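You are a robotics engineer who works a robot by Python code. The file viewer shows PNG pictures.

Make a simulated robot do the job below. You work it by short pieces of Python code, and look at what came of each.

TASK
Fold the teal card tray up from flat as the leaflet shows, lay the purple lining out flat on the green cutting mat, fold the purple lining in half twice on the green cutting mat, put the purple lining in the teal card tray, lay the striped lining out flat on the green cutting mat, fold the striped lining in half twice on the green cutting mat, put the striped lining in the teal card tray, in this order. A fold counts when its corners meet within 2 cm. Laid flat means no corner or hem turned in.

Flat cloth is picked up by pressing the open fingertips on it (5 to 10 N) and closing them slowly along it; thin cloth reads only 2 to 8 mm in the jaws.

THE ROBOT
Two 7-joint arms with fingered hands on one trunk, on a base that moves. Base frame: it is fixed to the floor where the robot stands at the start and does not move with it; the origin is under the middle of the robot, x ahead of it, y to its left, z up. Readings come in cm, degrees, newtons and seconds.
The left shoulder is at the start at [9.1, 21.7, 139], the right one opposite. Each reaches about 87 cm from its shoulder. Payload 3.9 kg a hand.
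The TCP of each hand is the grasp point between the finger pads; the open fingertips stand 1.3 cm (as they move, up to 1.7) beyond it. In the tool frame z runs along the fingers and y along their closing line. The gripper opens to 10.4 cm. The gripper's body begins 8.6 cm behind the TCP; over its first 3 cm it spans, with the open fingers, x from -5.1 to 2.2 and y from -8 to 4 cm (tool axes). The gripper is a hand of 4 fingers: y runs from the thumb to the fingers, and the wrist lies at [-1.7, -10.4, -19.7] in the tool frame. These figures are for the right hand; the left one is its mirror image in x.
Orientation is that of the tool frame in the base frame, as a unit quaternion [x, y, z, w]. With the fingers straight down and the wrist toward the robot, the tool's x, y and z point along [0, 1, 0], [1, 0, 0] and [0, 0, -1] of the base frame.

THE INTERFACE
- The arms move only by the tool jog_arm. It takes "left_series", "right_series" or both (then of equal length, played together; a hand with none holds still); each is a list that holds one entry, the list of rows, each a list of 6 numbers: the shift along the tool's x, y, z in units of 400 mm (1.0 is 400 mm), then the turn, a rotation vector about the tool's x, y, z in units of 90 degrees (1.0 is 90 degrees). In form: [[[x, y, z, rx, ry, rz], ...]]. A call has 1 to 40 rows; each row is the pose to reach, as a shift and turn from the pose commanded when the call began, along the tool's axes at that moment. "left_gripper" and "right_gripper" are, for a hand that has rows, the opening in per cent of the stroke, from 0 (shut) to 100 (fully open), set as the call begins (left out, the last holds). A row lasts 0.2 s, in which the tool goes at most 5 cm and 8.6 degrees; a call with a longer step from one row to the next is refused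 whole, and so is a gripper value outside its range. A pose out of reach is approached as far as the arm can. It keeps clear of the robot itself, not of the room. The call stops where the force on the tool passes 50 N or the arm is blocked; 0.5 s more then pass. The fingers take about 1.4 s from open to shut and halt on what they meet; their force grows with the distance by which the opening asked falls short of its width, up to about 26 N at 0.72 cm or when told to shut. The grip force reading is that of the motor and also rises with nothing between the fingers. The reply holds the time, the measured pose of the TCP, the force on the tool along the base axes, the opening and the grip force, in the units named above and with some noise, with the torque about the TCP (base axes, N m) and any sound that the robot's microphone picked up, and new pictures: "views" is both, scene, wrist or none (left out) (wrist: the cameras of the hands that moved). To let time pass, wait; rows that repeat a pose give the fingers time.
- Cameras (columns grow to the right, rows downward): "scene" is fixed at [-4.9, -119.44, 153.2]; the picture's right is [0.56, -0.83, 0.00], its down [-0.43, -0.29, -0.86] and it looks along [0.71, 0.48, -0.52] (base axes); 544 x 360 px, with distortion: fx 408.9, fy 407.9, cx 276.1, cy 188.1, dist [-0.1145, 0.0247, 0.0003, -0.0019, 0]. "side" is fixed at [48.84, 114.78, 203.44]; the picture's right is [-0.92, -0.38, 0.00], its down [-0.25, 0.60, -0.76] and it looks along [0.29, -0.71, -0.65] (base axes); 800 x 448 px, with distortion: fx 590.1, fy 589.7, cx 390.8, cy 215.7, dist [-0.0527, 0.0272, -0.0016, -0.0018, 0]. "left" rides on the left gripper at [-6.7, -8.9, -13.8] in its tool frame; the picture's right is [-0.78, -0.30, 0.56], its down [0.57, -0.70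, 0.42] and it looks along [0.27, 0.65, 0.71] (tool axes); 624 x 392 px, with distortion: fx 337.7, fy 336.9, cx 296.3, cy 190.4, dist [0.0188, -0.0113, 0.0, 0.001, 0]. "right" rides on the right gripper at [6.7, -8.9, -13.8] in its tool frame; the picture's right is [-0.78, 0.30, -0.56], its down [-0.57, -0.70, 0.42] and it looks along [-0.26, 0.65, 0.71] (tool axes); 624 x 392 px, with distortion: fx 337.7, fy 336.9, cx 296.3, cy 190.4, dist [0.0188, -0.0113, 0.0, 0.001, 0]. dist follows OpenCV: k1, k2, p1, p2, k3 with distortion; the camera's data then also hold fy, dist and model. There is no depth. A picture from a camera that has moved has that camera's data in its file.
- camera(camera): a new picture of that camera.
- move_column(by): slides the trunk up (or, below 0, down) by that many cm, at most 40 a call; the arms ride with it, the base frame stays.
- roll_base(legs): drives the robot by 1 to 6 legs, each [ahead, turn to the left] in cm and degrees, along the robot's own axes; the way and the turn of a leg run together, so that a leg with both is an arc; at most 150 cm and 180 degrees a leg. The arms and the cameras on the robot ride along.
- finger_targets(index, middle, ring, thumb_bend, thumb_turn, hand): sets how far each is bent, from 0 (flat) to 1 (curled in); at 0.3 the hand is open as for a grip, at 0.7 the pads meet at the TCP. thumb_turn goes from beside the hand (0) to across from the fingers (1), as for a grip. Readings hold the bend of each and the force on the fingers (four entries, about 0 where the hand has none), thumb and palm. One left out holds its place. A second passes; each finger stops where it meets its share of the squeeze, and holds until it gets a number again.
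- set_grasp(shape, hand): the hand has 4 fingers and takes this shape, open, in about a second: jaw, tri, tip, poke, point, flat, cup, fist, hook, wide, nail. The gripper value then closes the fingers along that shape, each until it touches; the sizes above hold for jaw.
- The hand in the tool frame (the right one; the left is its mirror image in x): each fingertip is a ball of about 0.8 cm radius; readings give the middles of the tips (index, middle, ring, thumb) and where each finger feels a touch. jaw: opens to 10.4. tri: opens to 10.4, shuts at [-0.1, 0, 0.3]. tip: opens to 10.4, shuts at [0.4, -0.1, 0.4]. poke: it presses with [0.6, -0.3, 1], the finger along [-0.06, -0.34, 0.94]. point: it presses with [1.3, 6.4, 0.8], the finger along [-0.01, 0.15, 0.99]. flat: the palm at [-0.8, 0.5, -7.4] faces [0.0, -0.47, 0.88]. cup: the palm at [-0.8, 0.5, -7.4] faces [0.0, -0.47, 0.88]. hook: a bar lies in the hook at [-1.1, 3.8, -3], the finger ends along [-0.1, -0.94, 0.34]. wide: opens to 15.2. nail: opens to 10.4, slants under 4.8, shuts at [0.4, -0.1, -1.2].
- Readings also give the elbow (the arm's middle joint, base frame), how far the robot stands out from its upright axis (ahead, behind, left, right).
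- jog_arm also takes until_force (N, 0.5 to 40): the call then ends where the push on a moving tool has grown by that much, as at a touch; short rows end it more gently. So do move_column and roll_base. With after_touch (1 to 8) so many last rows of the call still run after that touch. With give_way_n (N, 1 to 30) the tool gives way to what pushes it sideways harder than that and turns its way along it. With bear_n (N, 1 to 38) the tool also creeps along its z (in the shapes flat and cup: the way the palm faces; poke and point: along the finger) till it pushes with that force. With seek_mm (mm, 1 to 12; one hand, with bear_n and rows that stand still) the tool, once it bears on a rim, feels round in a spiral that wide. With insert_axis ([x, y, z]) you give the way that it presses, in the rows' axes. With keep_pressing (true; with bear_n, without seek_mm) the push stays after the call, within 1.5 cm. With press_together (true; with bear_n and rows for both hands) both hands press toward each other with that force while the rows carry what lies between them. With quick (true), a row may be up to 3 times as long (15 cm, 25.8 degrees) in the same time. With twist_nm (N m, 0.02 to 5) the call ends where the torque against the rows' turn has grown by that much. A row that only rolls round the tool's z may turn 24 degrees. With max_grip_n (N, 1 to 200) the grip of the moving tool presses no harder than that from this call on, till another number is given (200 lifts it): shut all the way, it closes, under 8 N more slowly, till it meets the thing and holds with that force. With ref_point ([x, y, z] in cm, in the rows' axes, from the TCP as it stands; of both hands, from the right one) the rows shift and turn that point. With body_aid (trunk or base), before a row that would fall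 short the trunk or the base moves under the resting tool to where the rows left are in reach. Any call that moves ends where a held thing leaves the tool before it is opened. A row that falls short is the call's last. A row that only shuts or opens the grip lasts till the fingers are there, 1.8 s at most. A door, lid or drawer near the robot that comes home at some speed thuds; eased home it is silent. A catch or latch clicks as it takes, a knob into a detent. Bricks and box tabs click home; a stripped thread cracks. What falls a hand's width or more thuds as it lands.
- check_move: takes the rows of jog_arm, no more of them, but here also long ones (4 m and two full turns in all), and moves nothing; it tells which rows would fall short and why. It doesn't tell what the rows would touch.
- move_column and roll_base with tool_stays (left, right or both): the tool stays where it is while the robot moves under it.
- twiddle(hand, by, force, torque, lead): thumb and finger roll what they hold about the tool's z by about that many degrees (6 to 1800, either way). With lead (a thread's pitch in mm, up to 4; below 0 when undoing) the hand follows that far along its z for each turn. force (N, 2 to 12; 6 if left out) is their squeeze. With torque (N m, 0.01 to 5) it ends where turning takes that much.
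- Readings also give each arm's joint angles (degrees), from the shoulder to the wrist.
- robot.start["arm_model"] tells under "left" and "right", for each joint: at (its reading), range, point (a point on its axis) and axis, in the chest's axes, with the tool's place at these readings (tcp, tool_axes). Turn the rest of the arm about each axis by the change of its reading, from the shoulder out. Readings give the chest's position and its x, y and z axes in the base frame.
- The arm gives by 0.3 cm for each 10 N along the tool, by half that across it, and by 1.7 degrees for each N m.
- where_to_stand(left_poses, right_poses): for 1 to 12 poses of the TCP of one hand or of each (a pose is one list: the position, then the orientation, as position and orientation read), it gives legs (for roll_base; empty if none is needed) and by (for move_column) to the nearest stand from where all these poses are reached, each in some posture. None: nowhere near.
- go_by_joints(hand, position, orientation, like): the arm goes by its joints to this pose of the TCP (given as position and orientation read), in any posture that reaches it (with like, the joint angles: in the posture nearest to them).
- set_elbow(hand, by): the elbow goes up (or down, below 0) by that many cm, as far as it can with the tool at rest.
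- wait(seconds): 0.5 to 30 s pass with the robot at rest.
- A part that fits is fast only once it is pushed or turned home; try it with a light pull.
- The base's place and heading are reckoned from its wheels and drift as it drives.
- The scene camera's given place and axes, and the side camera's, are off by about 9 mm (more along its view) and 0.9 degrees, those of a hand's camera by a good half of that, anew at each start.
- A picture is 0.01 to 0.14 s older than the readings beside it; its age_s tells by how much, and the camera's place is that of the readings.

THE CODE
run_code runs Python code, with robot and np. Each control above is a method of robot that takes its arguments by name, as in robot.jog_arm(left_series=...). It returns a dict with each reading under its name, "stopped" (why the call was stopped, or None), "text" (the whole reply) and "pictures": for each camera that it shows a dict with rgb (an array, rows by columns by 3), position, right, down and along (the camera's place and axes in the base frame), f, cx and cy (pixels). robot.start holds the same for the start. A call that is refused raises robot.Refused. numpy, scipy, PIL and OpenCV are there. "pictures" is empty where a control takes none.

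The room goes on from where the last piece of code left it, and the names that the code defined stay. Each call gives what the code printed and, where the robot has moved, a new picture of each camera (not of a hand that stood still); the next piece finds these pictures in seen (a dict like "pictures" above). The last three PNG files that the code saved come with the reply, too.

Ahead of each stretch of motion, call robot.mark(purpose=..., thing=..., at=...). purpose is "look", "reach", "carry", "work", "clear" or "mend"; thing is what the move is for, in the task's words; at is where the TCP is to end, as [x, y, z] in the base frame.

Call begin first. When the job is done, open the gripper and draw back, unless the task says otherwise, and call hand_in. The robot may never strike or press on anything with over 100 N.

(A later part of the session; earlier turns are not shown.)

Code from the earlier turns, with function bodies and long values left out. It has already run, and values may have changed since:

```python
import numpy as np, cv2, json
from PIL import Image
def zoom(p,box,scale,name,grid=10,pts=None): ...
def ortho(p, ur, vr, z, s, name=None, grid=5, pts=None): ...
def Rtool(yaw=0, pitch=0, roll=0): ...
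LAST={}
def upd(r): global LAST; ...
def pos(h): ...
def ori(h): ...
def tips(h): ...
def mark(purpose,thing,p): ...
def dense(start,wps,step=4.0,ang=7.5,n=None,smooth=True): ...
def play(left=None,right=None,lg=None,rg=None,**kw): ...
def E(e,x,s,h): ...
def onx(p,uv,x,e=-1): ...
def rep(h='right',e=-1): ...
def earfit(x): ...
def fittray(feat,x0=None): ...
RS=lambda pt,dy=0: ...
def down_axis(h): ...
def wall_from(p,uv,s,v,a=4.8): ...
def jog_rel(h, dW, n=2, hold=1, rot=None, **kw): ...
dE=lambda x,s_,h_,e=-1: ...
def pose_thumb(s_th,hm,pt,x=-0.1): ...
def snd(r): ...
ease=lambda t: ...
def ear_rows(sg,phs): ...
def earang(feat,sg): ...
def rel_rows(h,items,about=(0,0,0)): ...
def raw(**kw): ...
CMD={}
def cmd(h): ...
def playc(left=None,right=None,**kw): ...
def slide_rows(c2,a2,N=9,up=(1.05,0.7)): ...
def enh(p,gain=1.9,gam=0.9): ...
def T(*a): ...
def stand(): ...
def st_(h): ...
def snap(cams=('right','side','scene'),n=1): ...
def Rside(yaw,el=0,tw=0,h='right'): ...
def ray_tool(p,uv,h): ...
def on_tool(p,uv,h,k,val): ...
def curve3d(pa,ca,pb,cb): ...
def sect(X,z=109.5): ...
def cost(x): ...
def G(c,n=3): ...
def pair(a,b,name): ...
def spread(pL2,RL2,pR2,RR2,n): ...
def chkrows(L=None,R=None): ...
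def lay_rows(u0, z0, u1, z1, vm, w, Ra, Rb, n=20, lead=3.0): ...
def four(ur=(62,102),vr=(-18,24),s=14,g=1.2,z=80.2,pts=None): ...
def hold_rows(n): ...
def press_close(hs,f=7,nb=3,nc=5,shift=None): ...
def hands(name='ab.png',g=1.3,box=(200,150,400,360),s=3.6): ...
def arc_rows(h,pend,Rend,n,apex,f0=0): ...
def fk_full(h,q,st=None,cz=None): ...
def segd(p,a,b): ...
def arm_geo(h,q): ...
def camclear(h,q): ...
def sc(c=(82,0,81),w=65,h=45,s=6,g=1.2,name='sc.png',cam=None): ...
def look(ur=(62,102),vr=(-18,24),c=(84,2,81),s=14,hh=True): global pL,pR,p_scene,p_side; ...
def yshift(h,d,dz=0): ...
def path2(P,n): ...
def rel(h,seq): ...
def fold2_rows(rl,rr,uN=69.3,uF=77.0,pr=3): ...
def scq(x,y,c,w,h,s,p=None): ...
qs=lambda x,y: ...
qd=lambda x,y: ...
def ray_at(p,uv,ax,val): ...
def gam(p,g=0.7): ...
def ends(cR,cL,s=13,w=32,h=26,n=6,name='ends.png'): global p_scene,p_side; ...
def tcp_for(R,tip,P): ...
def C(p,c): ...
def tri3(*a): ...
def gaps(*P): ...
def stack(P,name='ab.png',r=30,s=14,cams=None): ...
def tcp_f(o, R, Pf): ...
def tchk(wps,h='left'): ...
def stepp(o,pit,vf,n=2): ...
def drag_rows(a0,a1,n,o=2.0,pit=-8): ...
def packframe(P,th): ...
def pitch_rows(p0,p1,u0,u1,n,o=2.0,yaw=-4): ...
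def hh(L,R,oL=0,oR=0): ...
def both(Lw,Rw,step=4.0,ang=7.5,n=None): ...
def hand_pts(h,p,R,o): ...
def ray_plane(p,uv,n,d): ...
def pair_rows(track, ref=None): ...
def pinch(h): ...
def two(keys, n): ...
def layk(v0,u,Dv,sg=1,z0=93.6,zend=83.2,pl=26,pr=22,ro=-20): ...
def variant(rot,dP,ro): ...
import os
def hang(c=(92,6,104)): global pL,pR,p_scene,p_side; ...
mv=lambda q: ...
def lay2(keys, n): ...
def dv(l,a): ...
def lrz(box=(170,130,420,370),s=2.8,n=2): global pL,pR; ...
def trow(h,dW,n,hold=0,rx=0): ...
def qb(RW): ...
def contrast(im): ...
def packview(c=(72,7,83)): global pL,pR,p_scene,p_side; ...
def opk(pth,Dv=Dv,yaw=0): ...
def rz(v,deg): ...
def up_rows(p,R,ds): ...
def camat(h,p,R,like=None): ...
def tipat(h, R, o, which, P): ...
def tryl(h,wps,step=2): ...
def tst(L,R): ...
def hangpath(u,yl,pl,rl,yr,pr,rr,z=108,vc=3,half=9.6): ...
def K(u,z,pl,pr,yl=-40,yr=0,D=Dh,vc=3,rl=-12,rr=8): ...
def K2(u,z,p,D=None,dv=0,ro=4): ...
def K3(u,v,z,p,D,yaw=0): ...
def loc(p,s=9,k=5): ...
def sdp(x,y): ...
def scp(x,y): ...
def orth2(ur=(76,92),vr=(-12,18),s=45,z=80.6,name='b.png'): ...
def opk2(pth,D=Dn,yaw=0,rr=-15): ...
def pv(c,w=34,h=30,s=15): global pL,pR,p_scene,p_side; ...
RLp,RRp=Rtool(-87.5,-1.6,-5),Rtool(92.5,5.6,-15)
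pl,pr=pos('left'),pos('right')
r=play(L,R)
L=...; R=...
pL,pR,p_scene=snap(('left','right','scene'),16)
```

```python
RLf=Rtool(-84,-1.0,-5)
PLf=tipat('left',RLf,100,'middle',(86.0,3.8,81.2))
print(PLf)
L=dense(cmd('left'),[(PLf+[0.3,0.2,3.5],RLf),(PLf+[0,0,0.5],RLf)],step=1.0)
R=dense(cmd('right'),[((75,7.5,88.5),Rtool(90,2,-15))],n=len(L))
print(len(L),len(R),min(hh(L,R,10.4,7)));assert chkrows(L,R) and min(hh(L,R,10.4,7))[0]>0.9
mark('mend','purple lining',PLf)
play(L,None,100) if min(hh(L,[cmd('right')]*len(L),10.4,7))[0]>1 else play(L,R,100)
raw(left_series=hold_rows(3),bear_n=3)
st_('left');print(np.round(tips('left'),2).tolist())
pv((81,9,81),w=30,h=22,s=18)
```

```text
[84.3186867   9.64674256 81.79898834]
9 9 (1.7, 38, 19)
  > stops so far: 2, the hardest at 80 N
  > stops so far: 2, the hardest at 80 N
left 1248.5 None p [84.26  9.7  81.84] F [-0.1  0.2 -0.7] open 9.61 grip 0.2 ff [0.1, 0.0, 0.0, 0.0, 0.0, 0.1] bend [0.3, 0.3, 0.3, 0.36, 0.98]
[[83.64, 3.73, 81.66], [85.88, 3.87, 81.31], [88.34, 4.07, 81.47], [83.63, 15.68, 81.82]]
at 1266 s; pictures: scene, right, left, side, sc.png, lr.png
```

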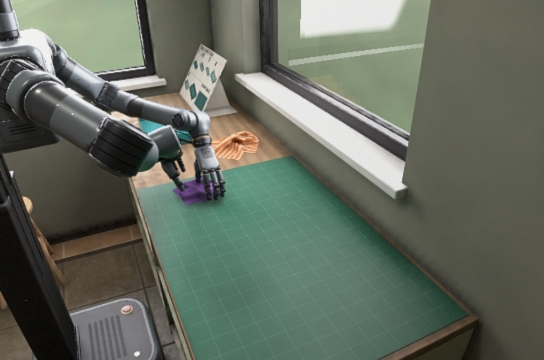

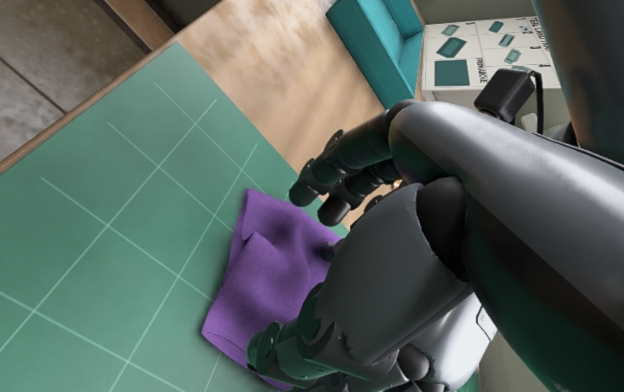

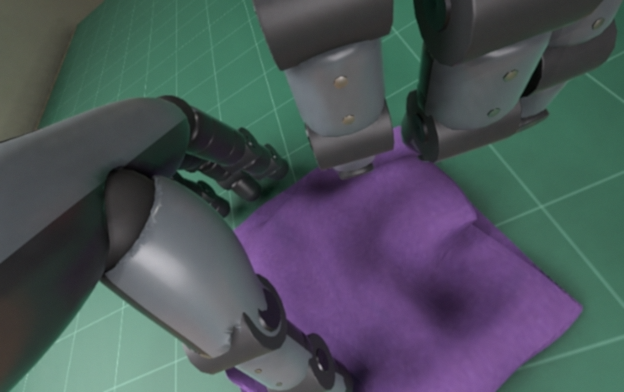

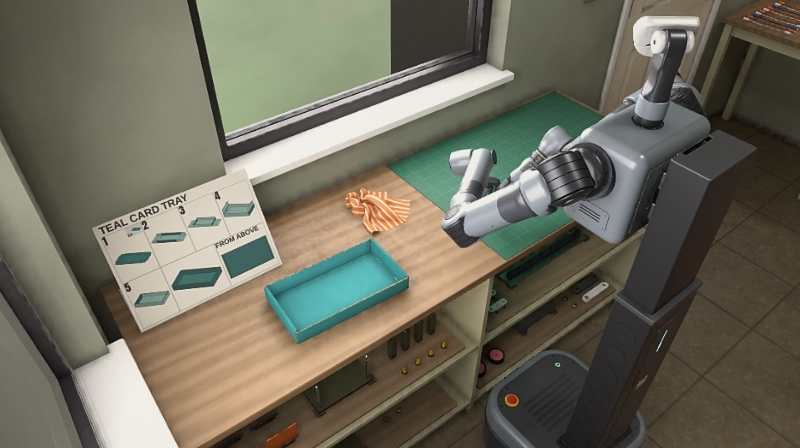

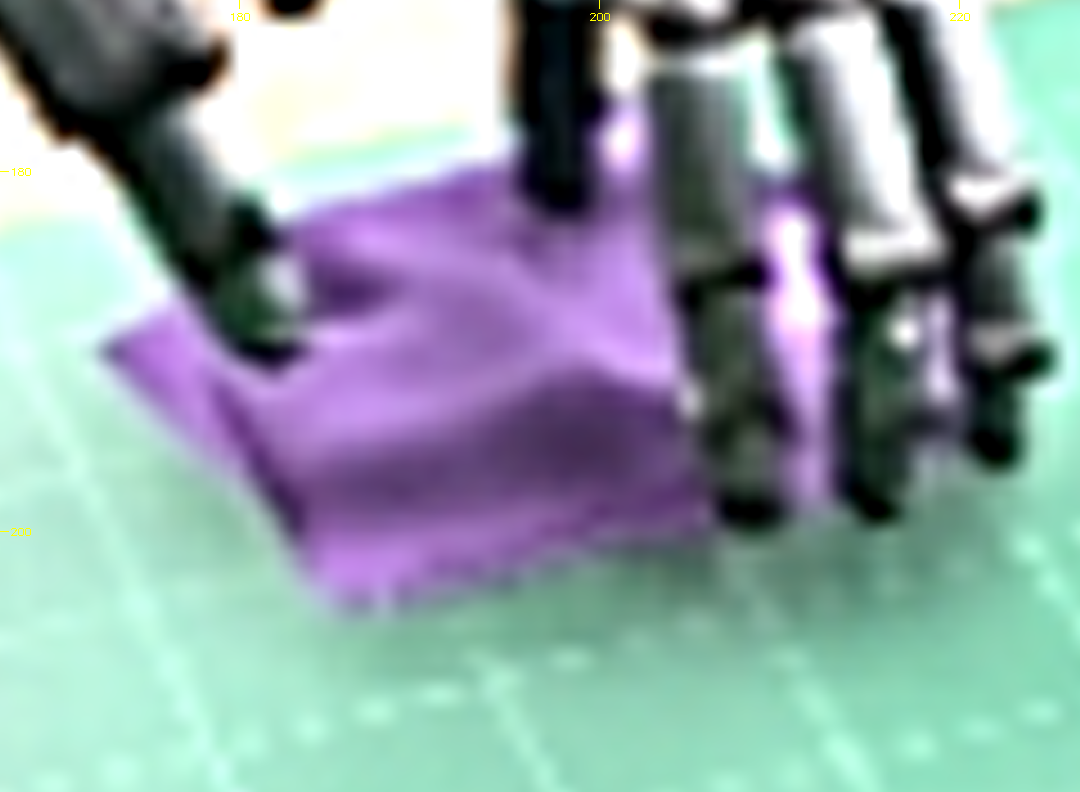

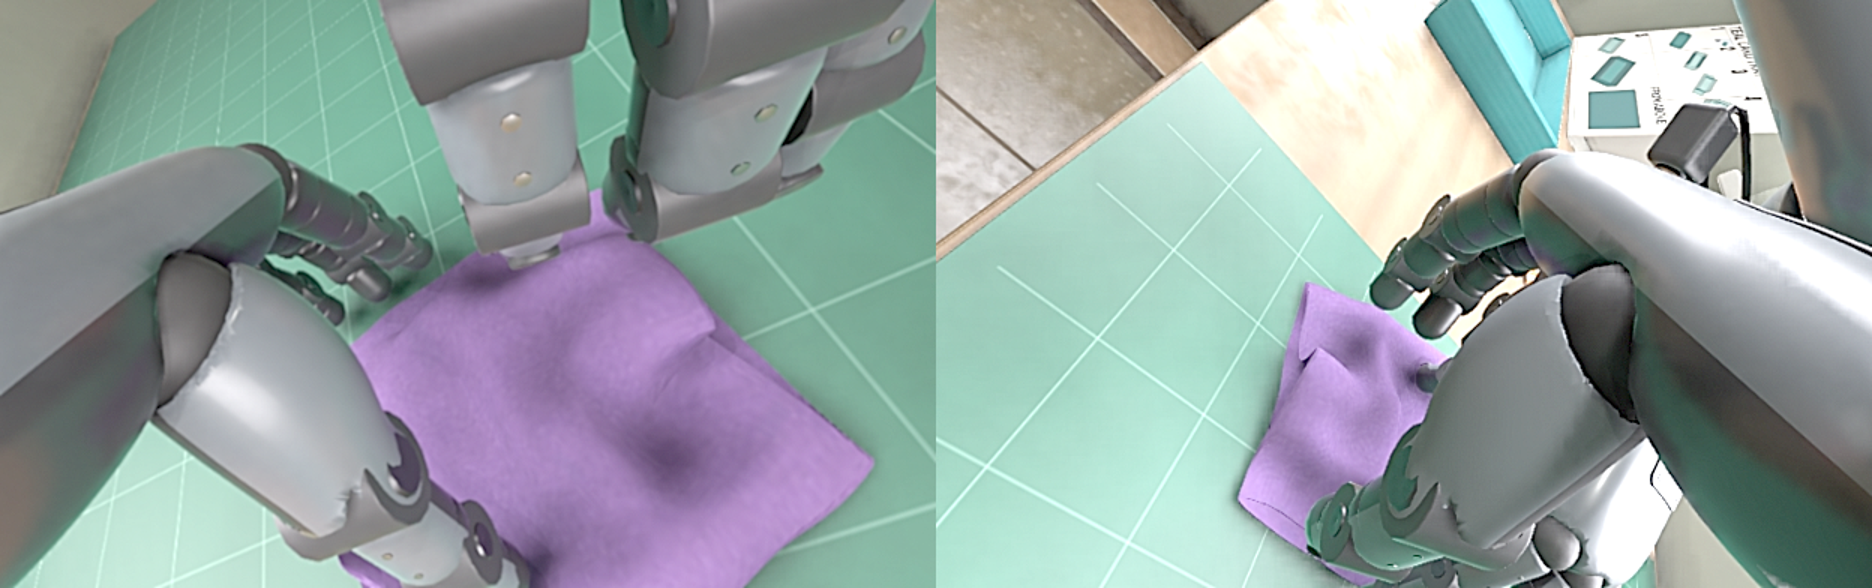

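```python
raw(left_series=hold_rows(4),bear_n=3)
st_('left');print(np.round(tips('left'),2).tolist())
upd(robot.finger_targets(index=0.43,middle=0.43,ring=0.43,hand='left'))
st_('left');print(np.round(tips('left'),2).tolist())
pL,pR,p_scene=snap(('left','right','scene'),3)
sc((83,9,81),w=26,h=18,s=20,g=1.7)
zoom(gam(enh(pL,1.3),.7),(170,100,470,392),4,'b.png',20)
```

```text
> stops so far: 2, the hardest at 80 N
left 1268.8 None p [84.13  9.74 81.83] F [ 0.1 -0.3  2.6] open 9.61 grip 0.1 ff [0.0, 2.8, 0.1, 0.0, 0.0, 0.0] bend [0.3, 0.3, 0.3, 0.36, 0.98]
[[83.47, 3.77, 81.66], [85.72, 3.9, 81.31], [88.18, 4.08, 81.48], [83.54, 15.73, 81.8]]
left 1270.4 None p [84.26  9.57 81.77] F [ 0.6 -2.3  3.7] open 9.01 grip 1.9 ff [0.1, 3.8, 0.0, 0.1, 0.1, 0.0] bend [0.41, 0.38, 0.43, 0.36, 0.98]
[[83.61, 5.16, 81.35], [85.83, 4.74, 81.13], [87.95, 5.59, 81.5], [83.67, 15.55, 81.73]]
at 1270 s; pictures: scene, left, side, sc.png, b.png
```

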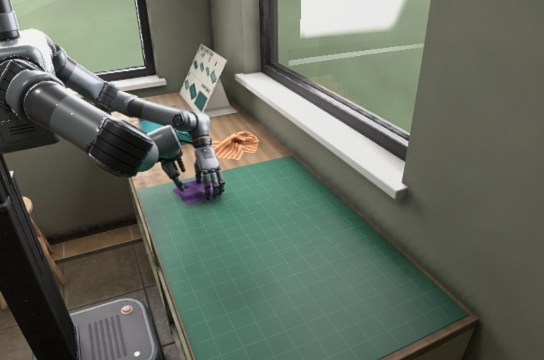

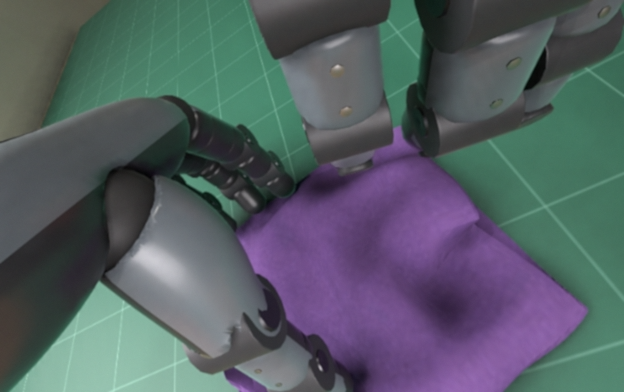

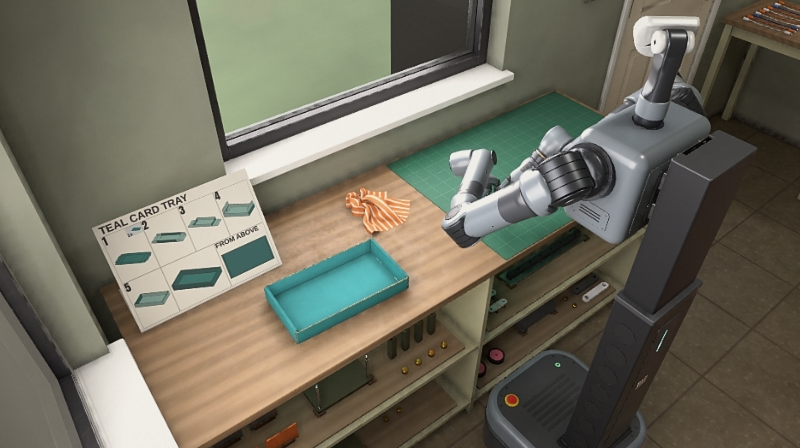

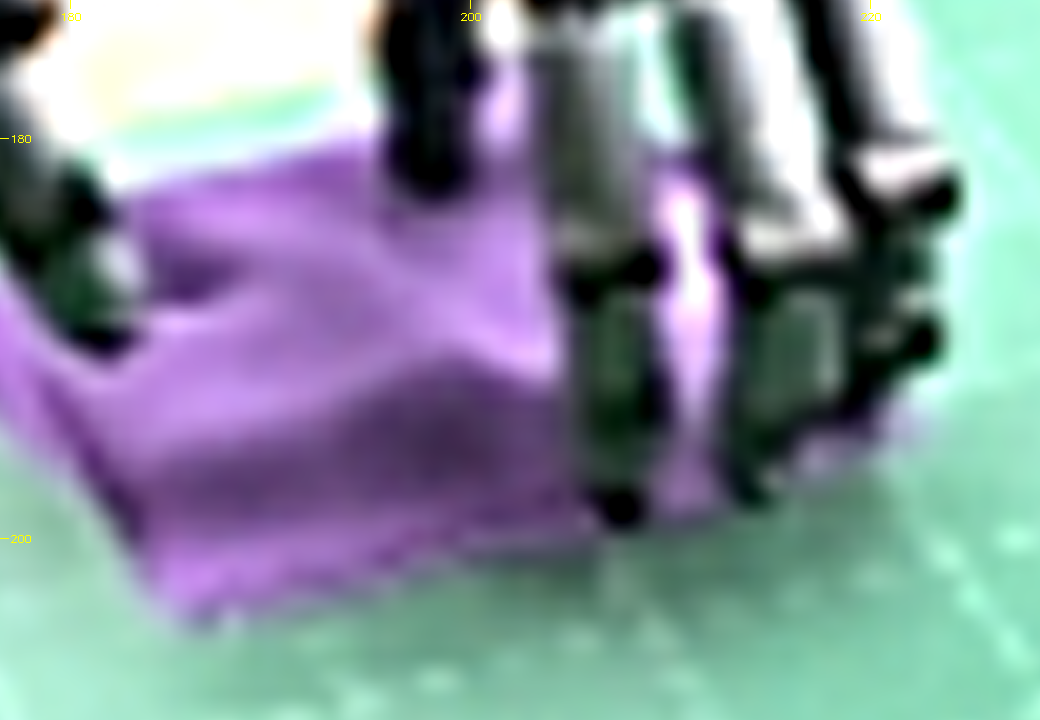

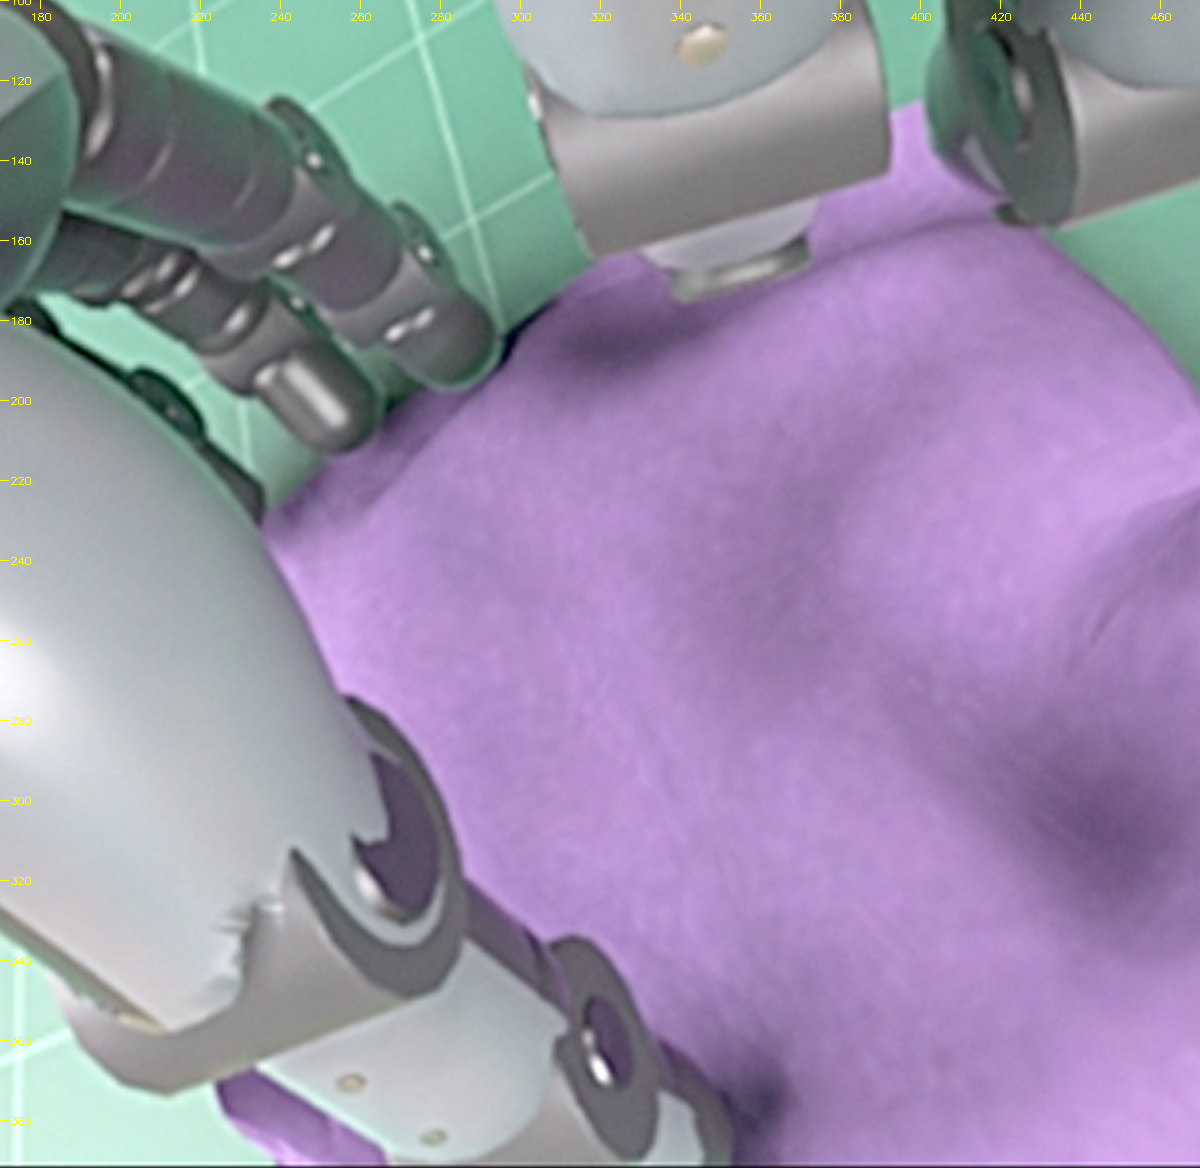

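```python
upd(robot.finger_targets(index=0.52,middle=0.56,ring=0.5,hand='left'))
st_('left');print(np.round(tips('left'),2).tolist())
pL,pR,p_scene=snap(('left','right','scene'),3)
sc((83,9,81),w=26,h=18,s=20,g=1.7)
zoom(gam(enh(pL,1.3),.7),(170,100,470,392),4,'b.png',20)
```

```text
left 1271.4 None p [84.1   9.74 81.55] F [ 0.  -0.8  1. ] open 7.69 grip 0.0 ff [0.0, 0.0, 0.0, 0.1, 0.0, 0.1] bend [0.52, 0.57, 0.5, 0.37, 0.98]
[[83.45, 6.45, 81.13], [85.39, 7.3, 81.22], [87.67, 6.69, 81.22], [83.5, 15.72, 81.54]]
at 1272 s; pictures: scene, left, side, sc.png, b.png
```

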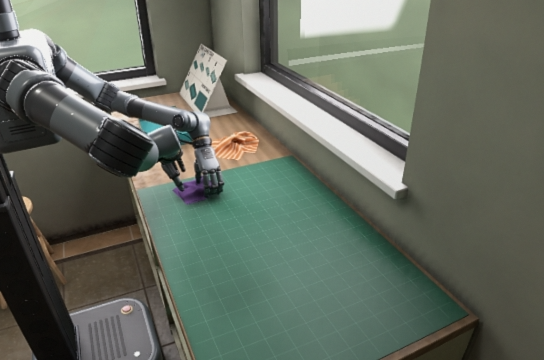

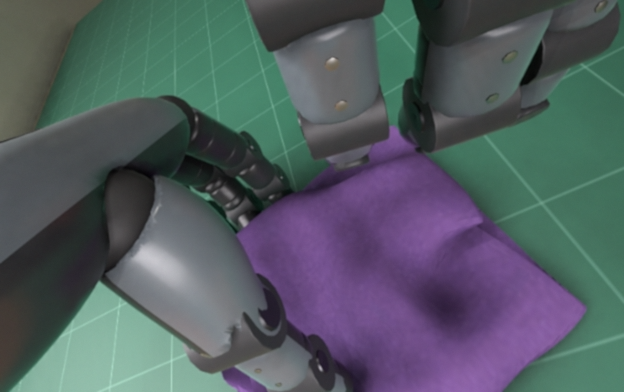

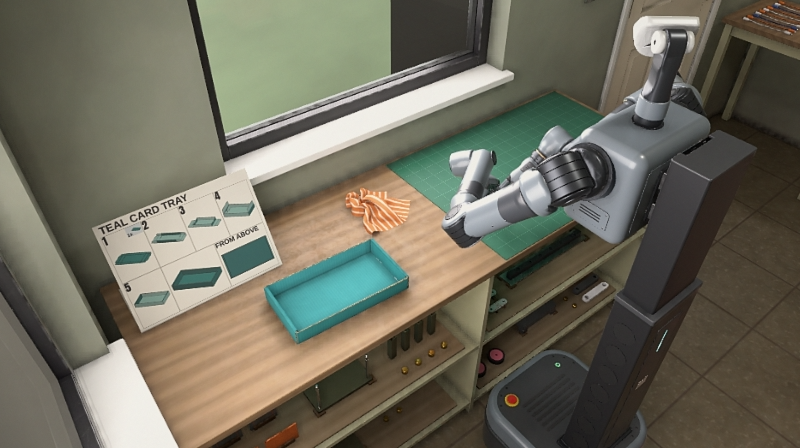

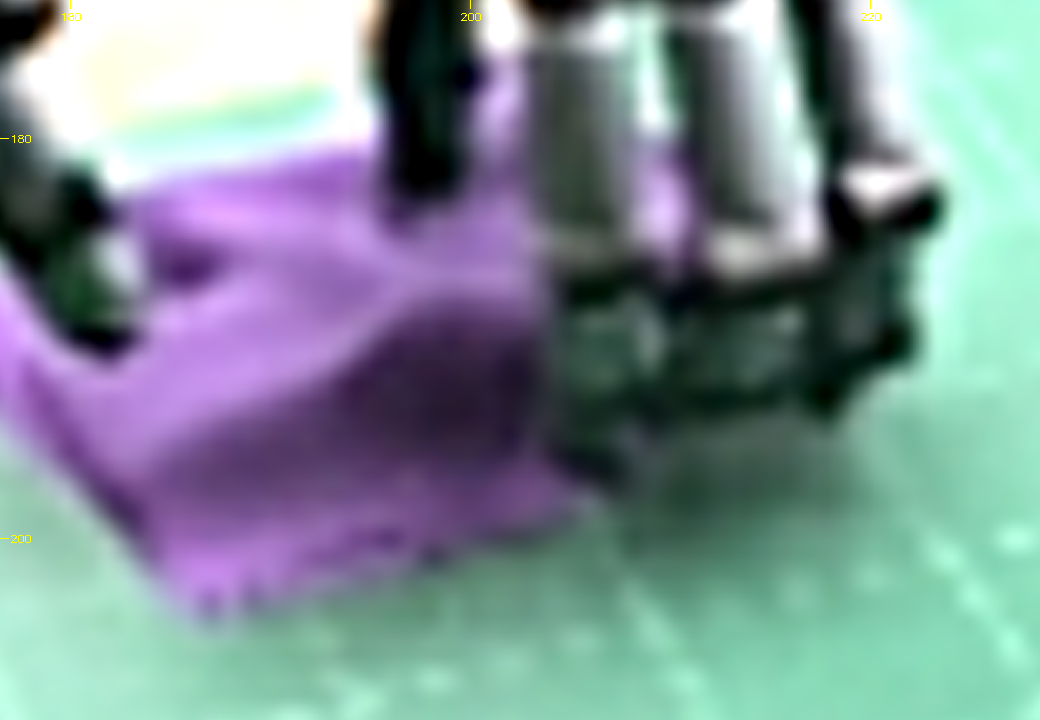

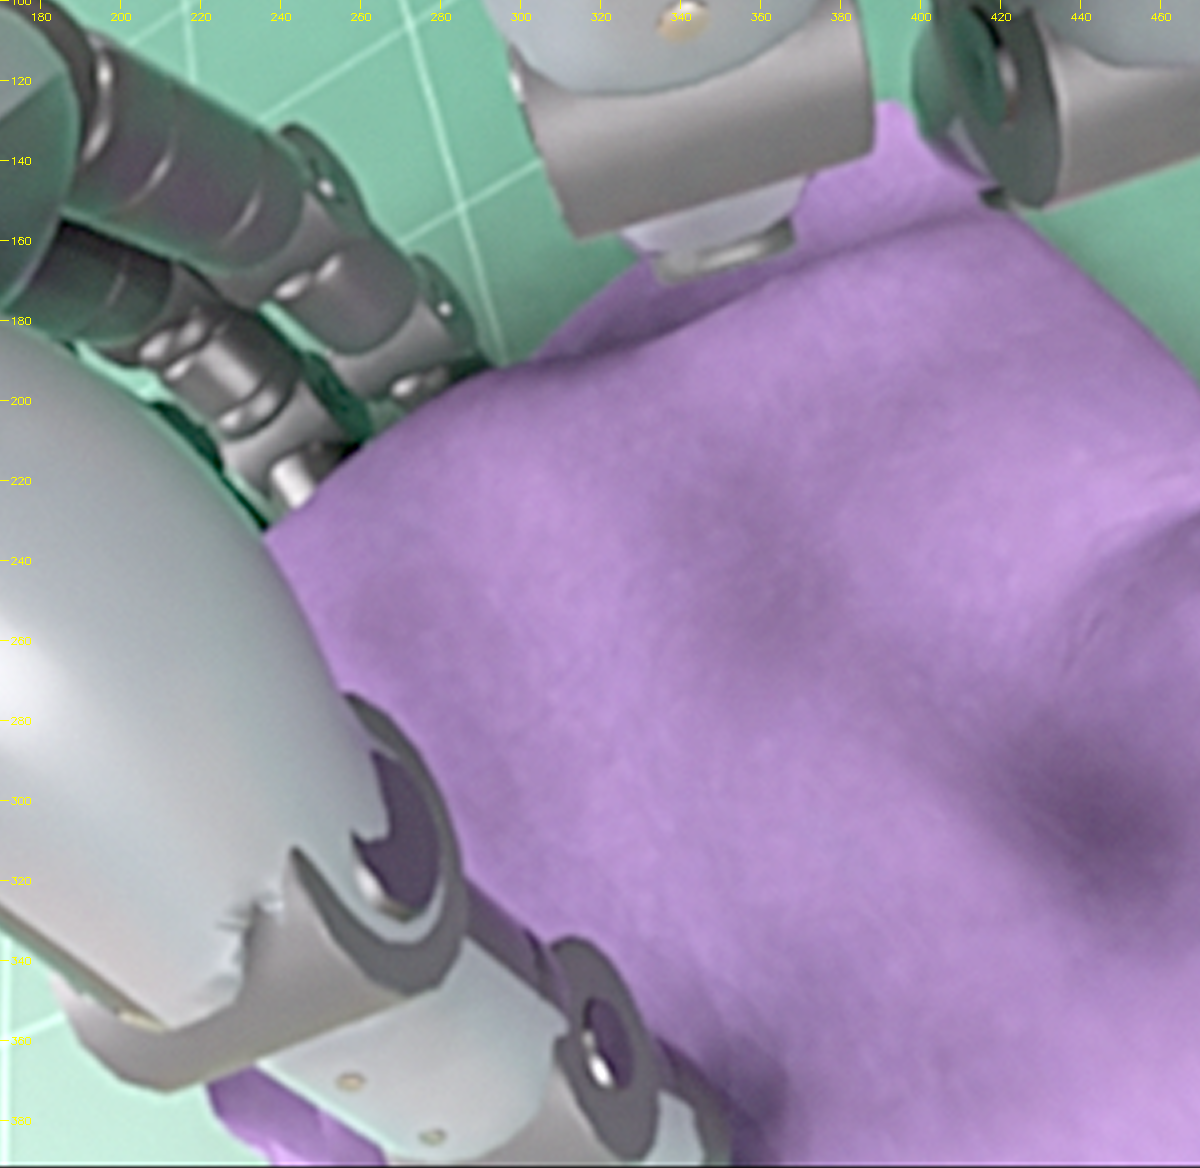

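```python
CMD['left']=None
pl=pos('left');Rl=ori('left')
mark('clear','purple lining',(86.8,12,88.5))
L=dense(cmd('left'),[(pl+[0,-0.5,0.8],Rl),(pl+[0,-0.9,2.5],Rl),(pl+[0.5,-0.3,4.5],Rl),((86.8,12.0,88.5),Rtool(-88,3,-3))],step=1.1)
print(min(hh(L,[cmd('right')]*len(L),9,7)));assert chkrows(L)
r=play(L)
if r['stopped']:
    CMD['left']=None;L=dense(cmd('left'),[(pl+[0.5,-0.3,4.5],Rl),((86.8,12.0,88.5),Rtool(-88,3,-3))],step=1.3);play(L)
pL,pR,p_scene=snap(('left','right','scene'),6)
sc((83,10,81),w=28,h=20,s=20,g=1.6)
zoom(gam(enh(pL,1.2),.75),(260,130,600,392),4.2,'b.png',20)
```

```text
(1.4, 38, 19)
  > stops so far: 2, the hardest at 80 N
  > stopped in row 3 (left hand): the held thing left the tool; the commanded pose is now the measured one
  > stops so far: 2, the hardest at 80 N
at 1274 s; pictures: scene, left, side, sc.png, b.png
```

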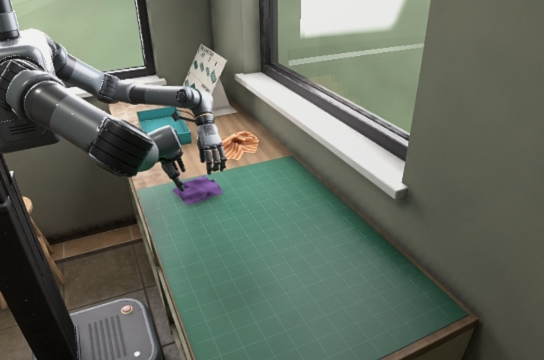

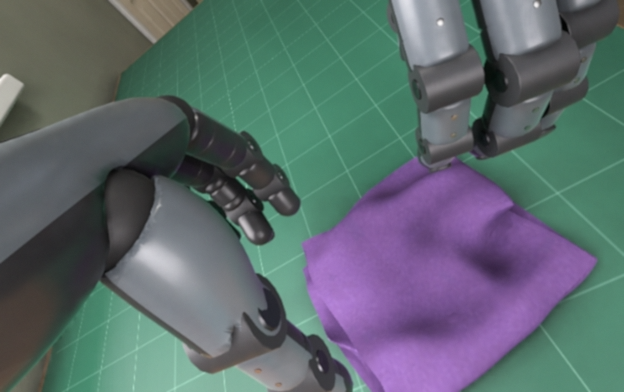

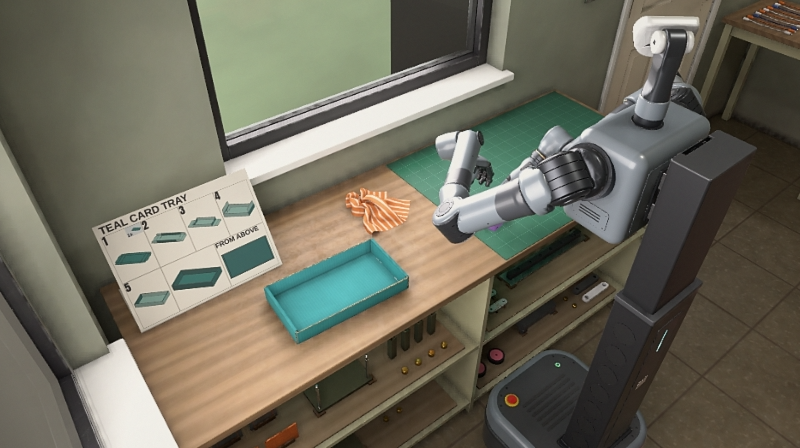

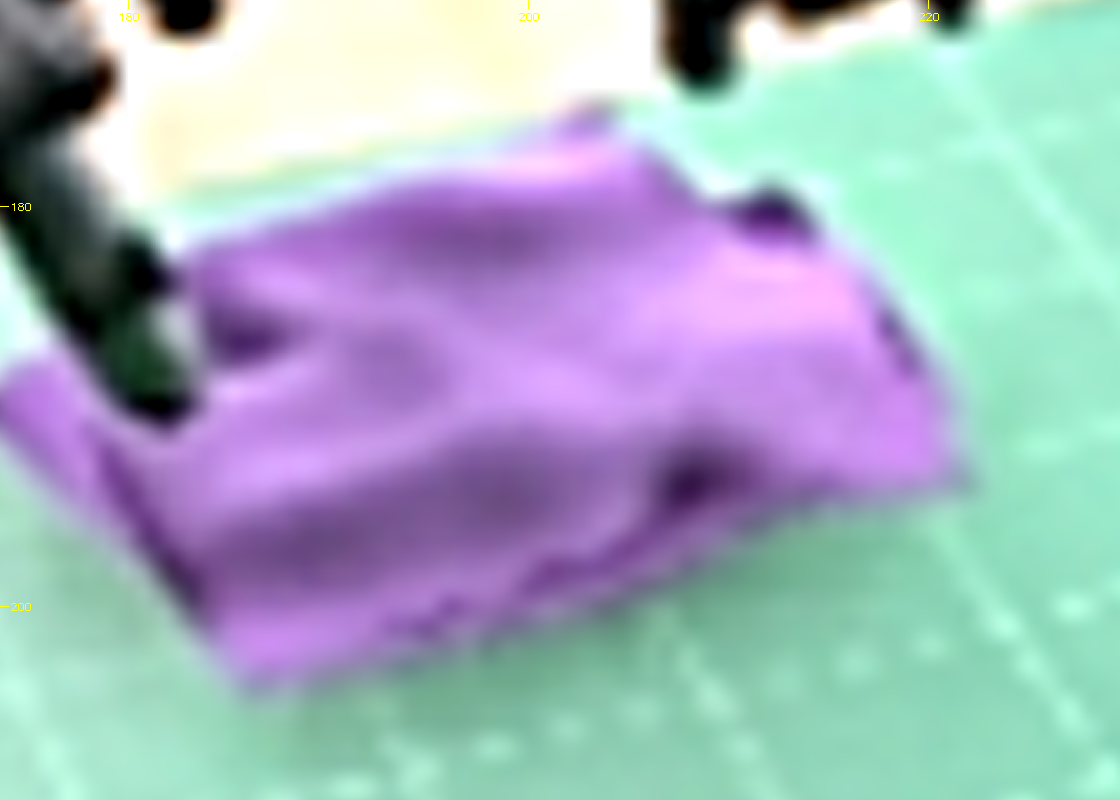

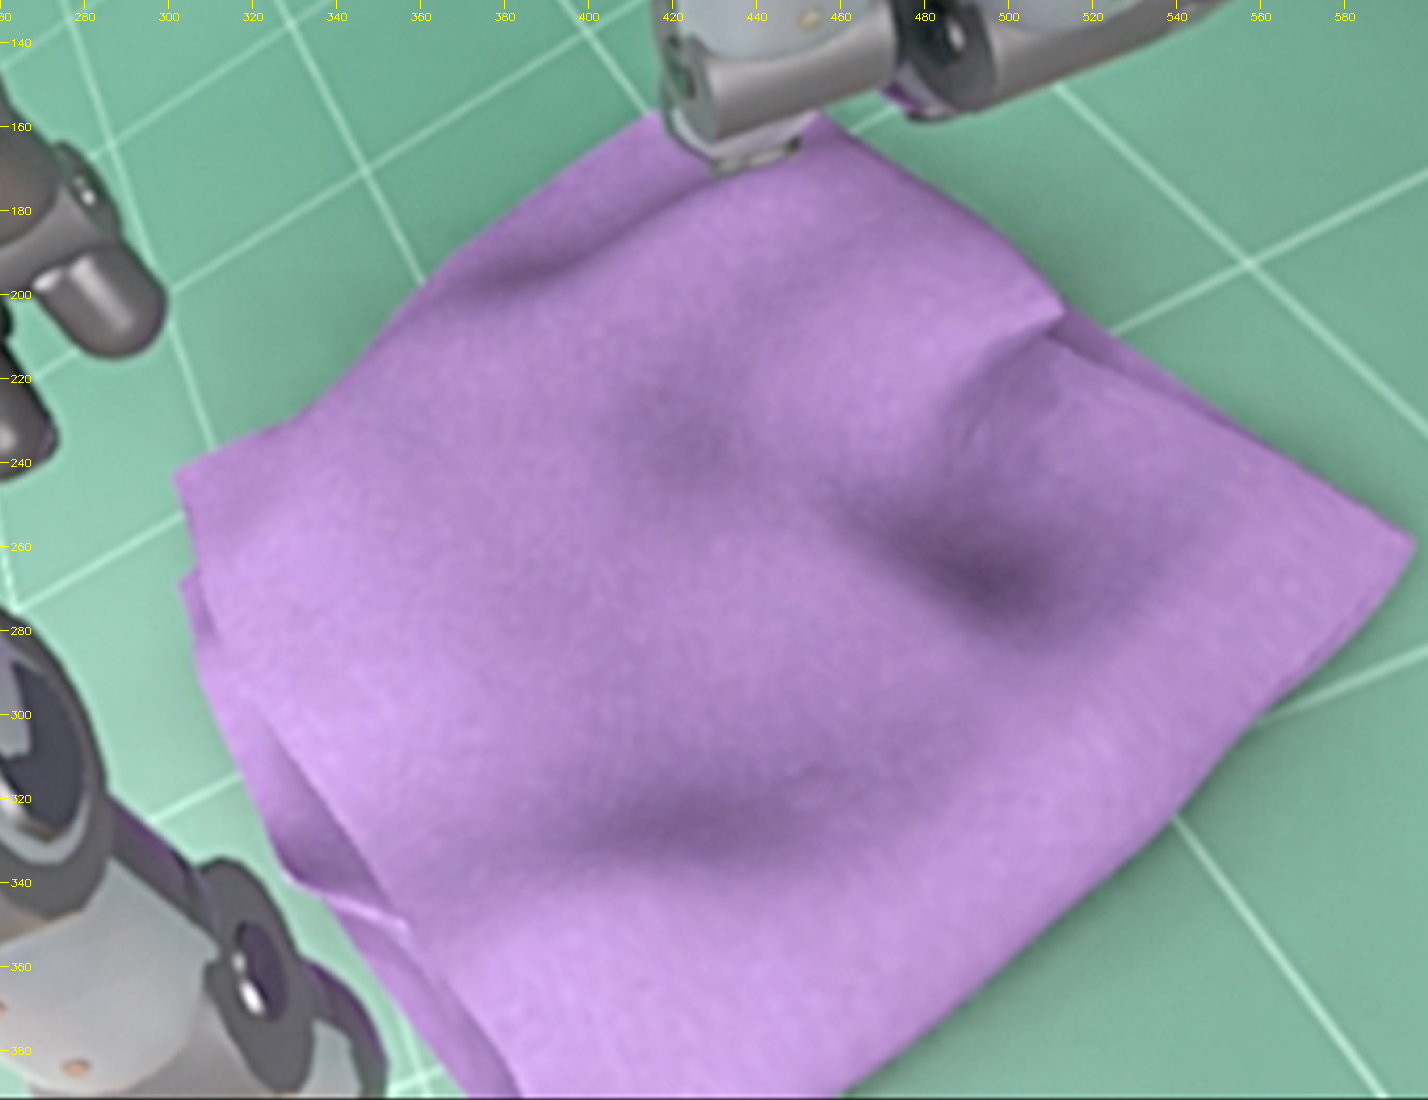

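```python
pL,pR,p_scene=snap(('left','right','scene'),8)
ims=[ortho(gam(enh(pL,1.2),.8),(73,92),(1,13),80.4,45,None,1),ortho(gam(enh(pR,1.5),.7),(73,92),(1,13),80.4,45,None,1),ortho(enh(p_scene,1.5),(73,92),(1,13),80.4,45,None,1)]
Image.fromarray(np.hstack(ims)).save('a.png')
print(ray_at(pL,(301.5,243),2,80.5),ray_at(pL,(302.5,269),2,80.4))
```

```text
[88.9  6.1 80.5] [89.5  8.2 80.4]
at 1274 s; pictures: a.png
```

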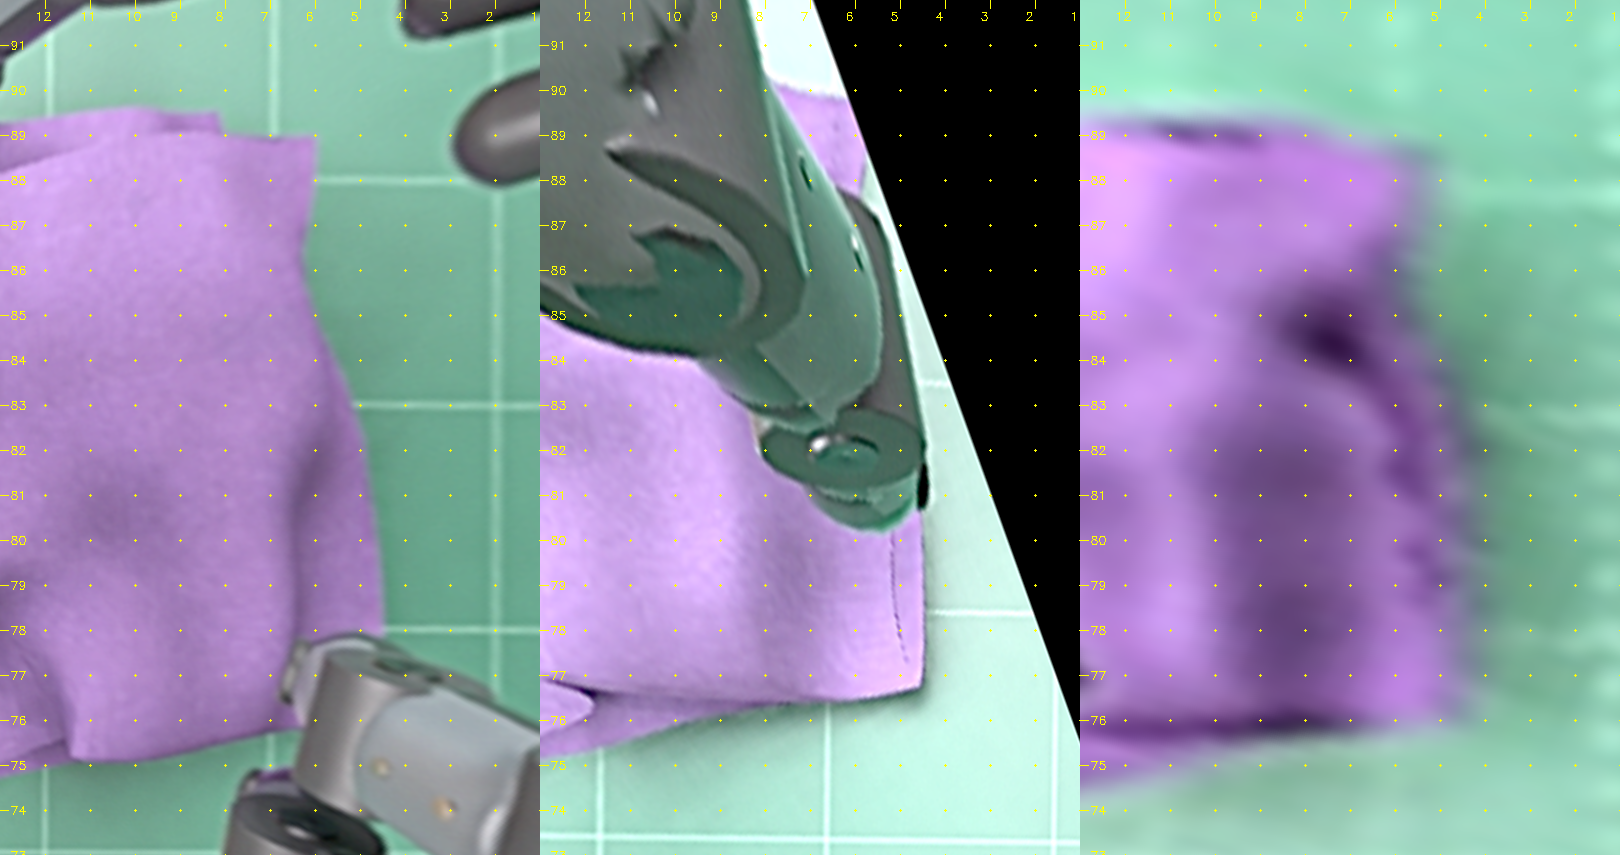

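```python
CMD['left']=CMD['right']=None
RLh=Rtool(14,4.5,18)
a=tipat('left',RLh,36,'thumb',(77.6,5.35,81.2));b=tipat('left',RLh,36,'index',(82.9,5.85,81.2));print(a,b)
PLh=(a+b)/2
Lw=[((86.5,12,90),Rtool(-60,3,0)),((83.5,10,89),Rtool(-20,4,8)),(PLh+[0,0.3,4.5],RLh),(PLh+[0,0,1.2],RLh)]
Rw=[((73.5,0,92),Rtool(80,2,-10)),((73,-12,93),Rtool(62,4,-3)),((74,-22,93),Rtool(50,6,0)),((75,-27,92),Rtool(50,6,0))]
L,R=both(Lw,Rw,step=3.5,ang=7.5)
tst(L,R);print([x[0] for x in hh(L,R,5,6)])
```

```text
[80.18522683  5.91495016 81.64667389] [80.09313058  5.88532919 81.64070386]
16 [] (6.9, 5, 19) 34.5
[6.5, 7.0, 7.6, 8.6, 9.3, 10.2, 10.2, 10.3, 10.4, 10.6, 10.4, 10.2, 10.2, 10.0, 9.8, 11.9]
at 1274 s; pictures: scene, side
```

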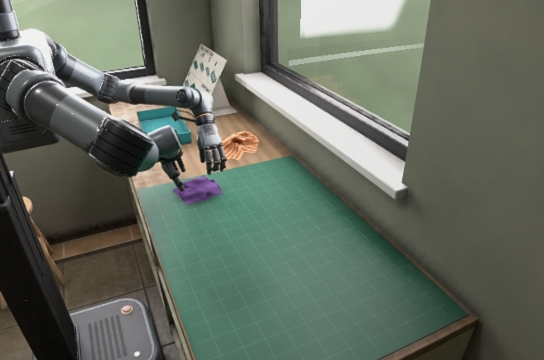

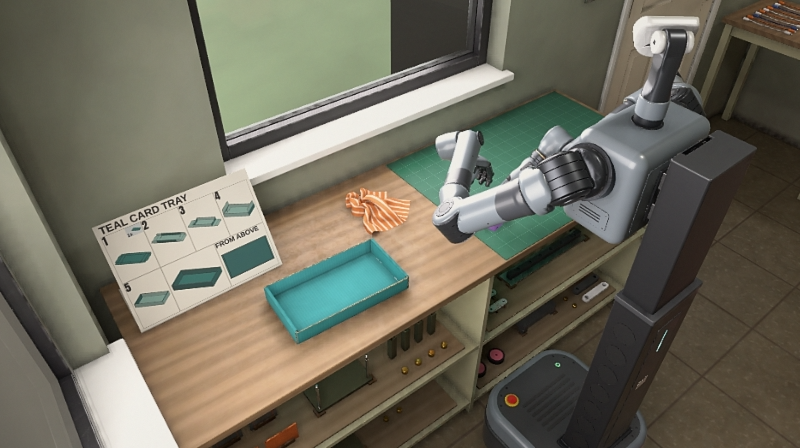

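```python
Rw=[((74,0,91.5),Rtool(82,4,-10)),((76,-12,91),Rtool(70,14,-3)),((80,-22,89.5),Rtool(62,24,0)),((82,-27,88),Rtool(60,30,0))]
L,R=both(Lw,Rw,step=3.5,ang=7.5)
tst(L,R);assert chkrows(L,R) and min(hh(L,R,5,6))[0]>3
mark('mend','purple lining',PLh)
play(L,R,36,55)
st_('left');print(np.round(tips('left'),2).tolist(),LAST['left_joint angles'])
pv((81,8,81),w=28,h=20,s=20)
```

```text
16 [] (6.8, 5, 19) 33.4
  > stops so far: 2, the hardest at 80 N
left 1278.0 None p [79.81  6.11 82.95] F [ 0.4 -0.3  0.2] open 3.8 grip 0.2 ff [0.0, 0.0, 0.1, 0.0, 0.1, 0.1] bend [0.56, 0.56, 0.55, 0.56, 1.0]
[[82.55, 6.0, 82.47], [82.17, 7.9, 83.13], [81.65, 9.74, 84.22], [77.06, 5.42, 82.48]] [25.1, -1.3, -69.1, 77.8, -20.4, -100.6, 79.8]
at 1278 s; pictures: scene, right, left, side, sc.png, lr.png
```

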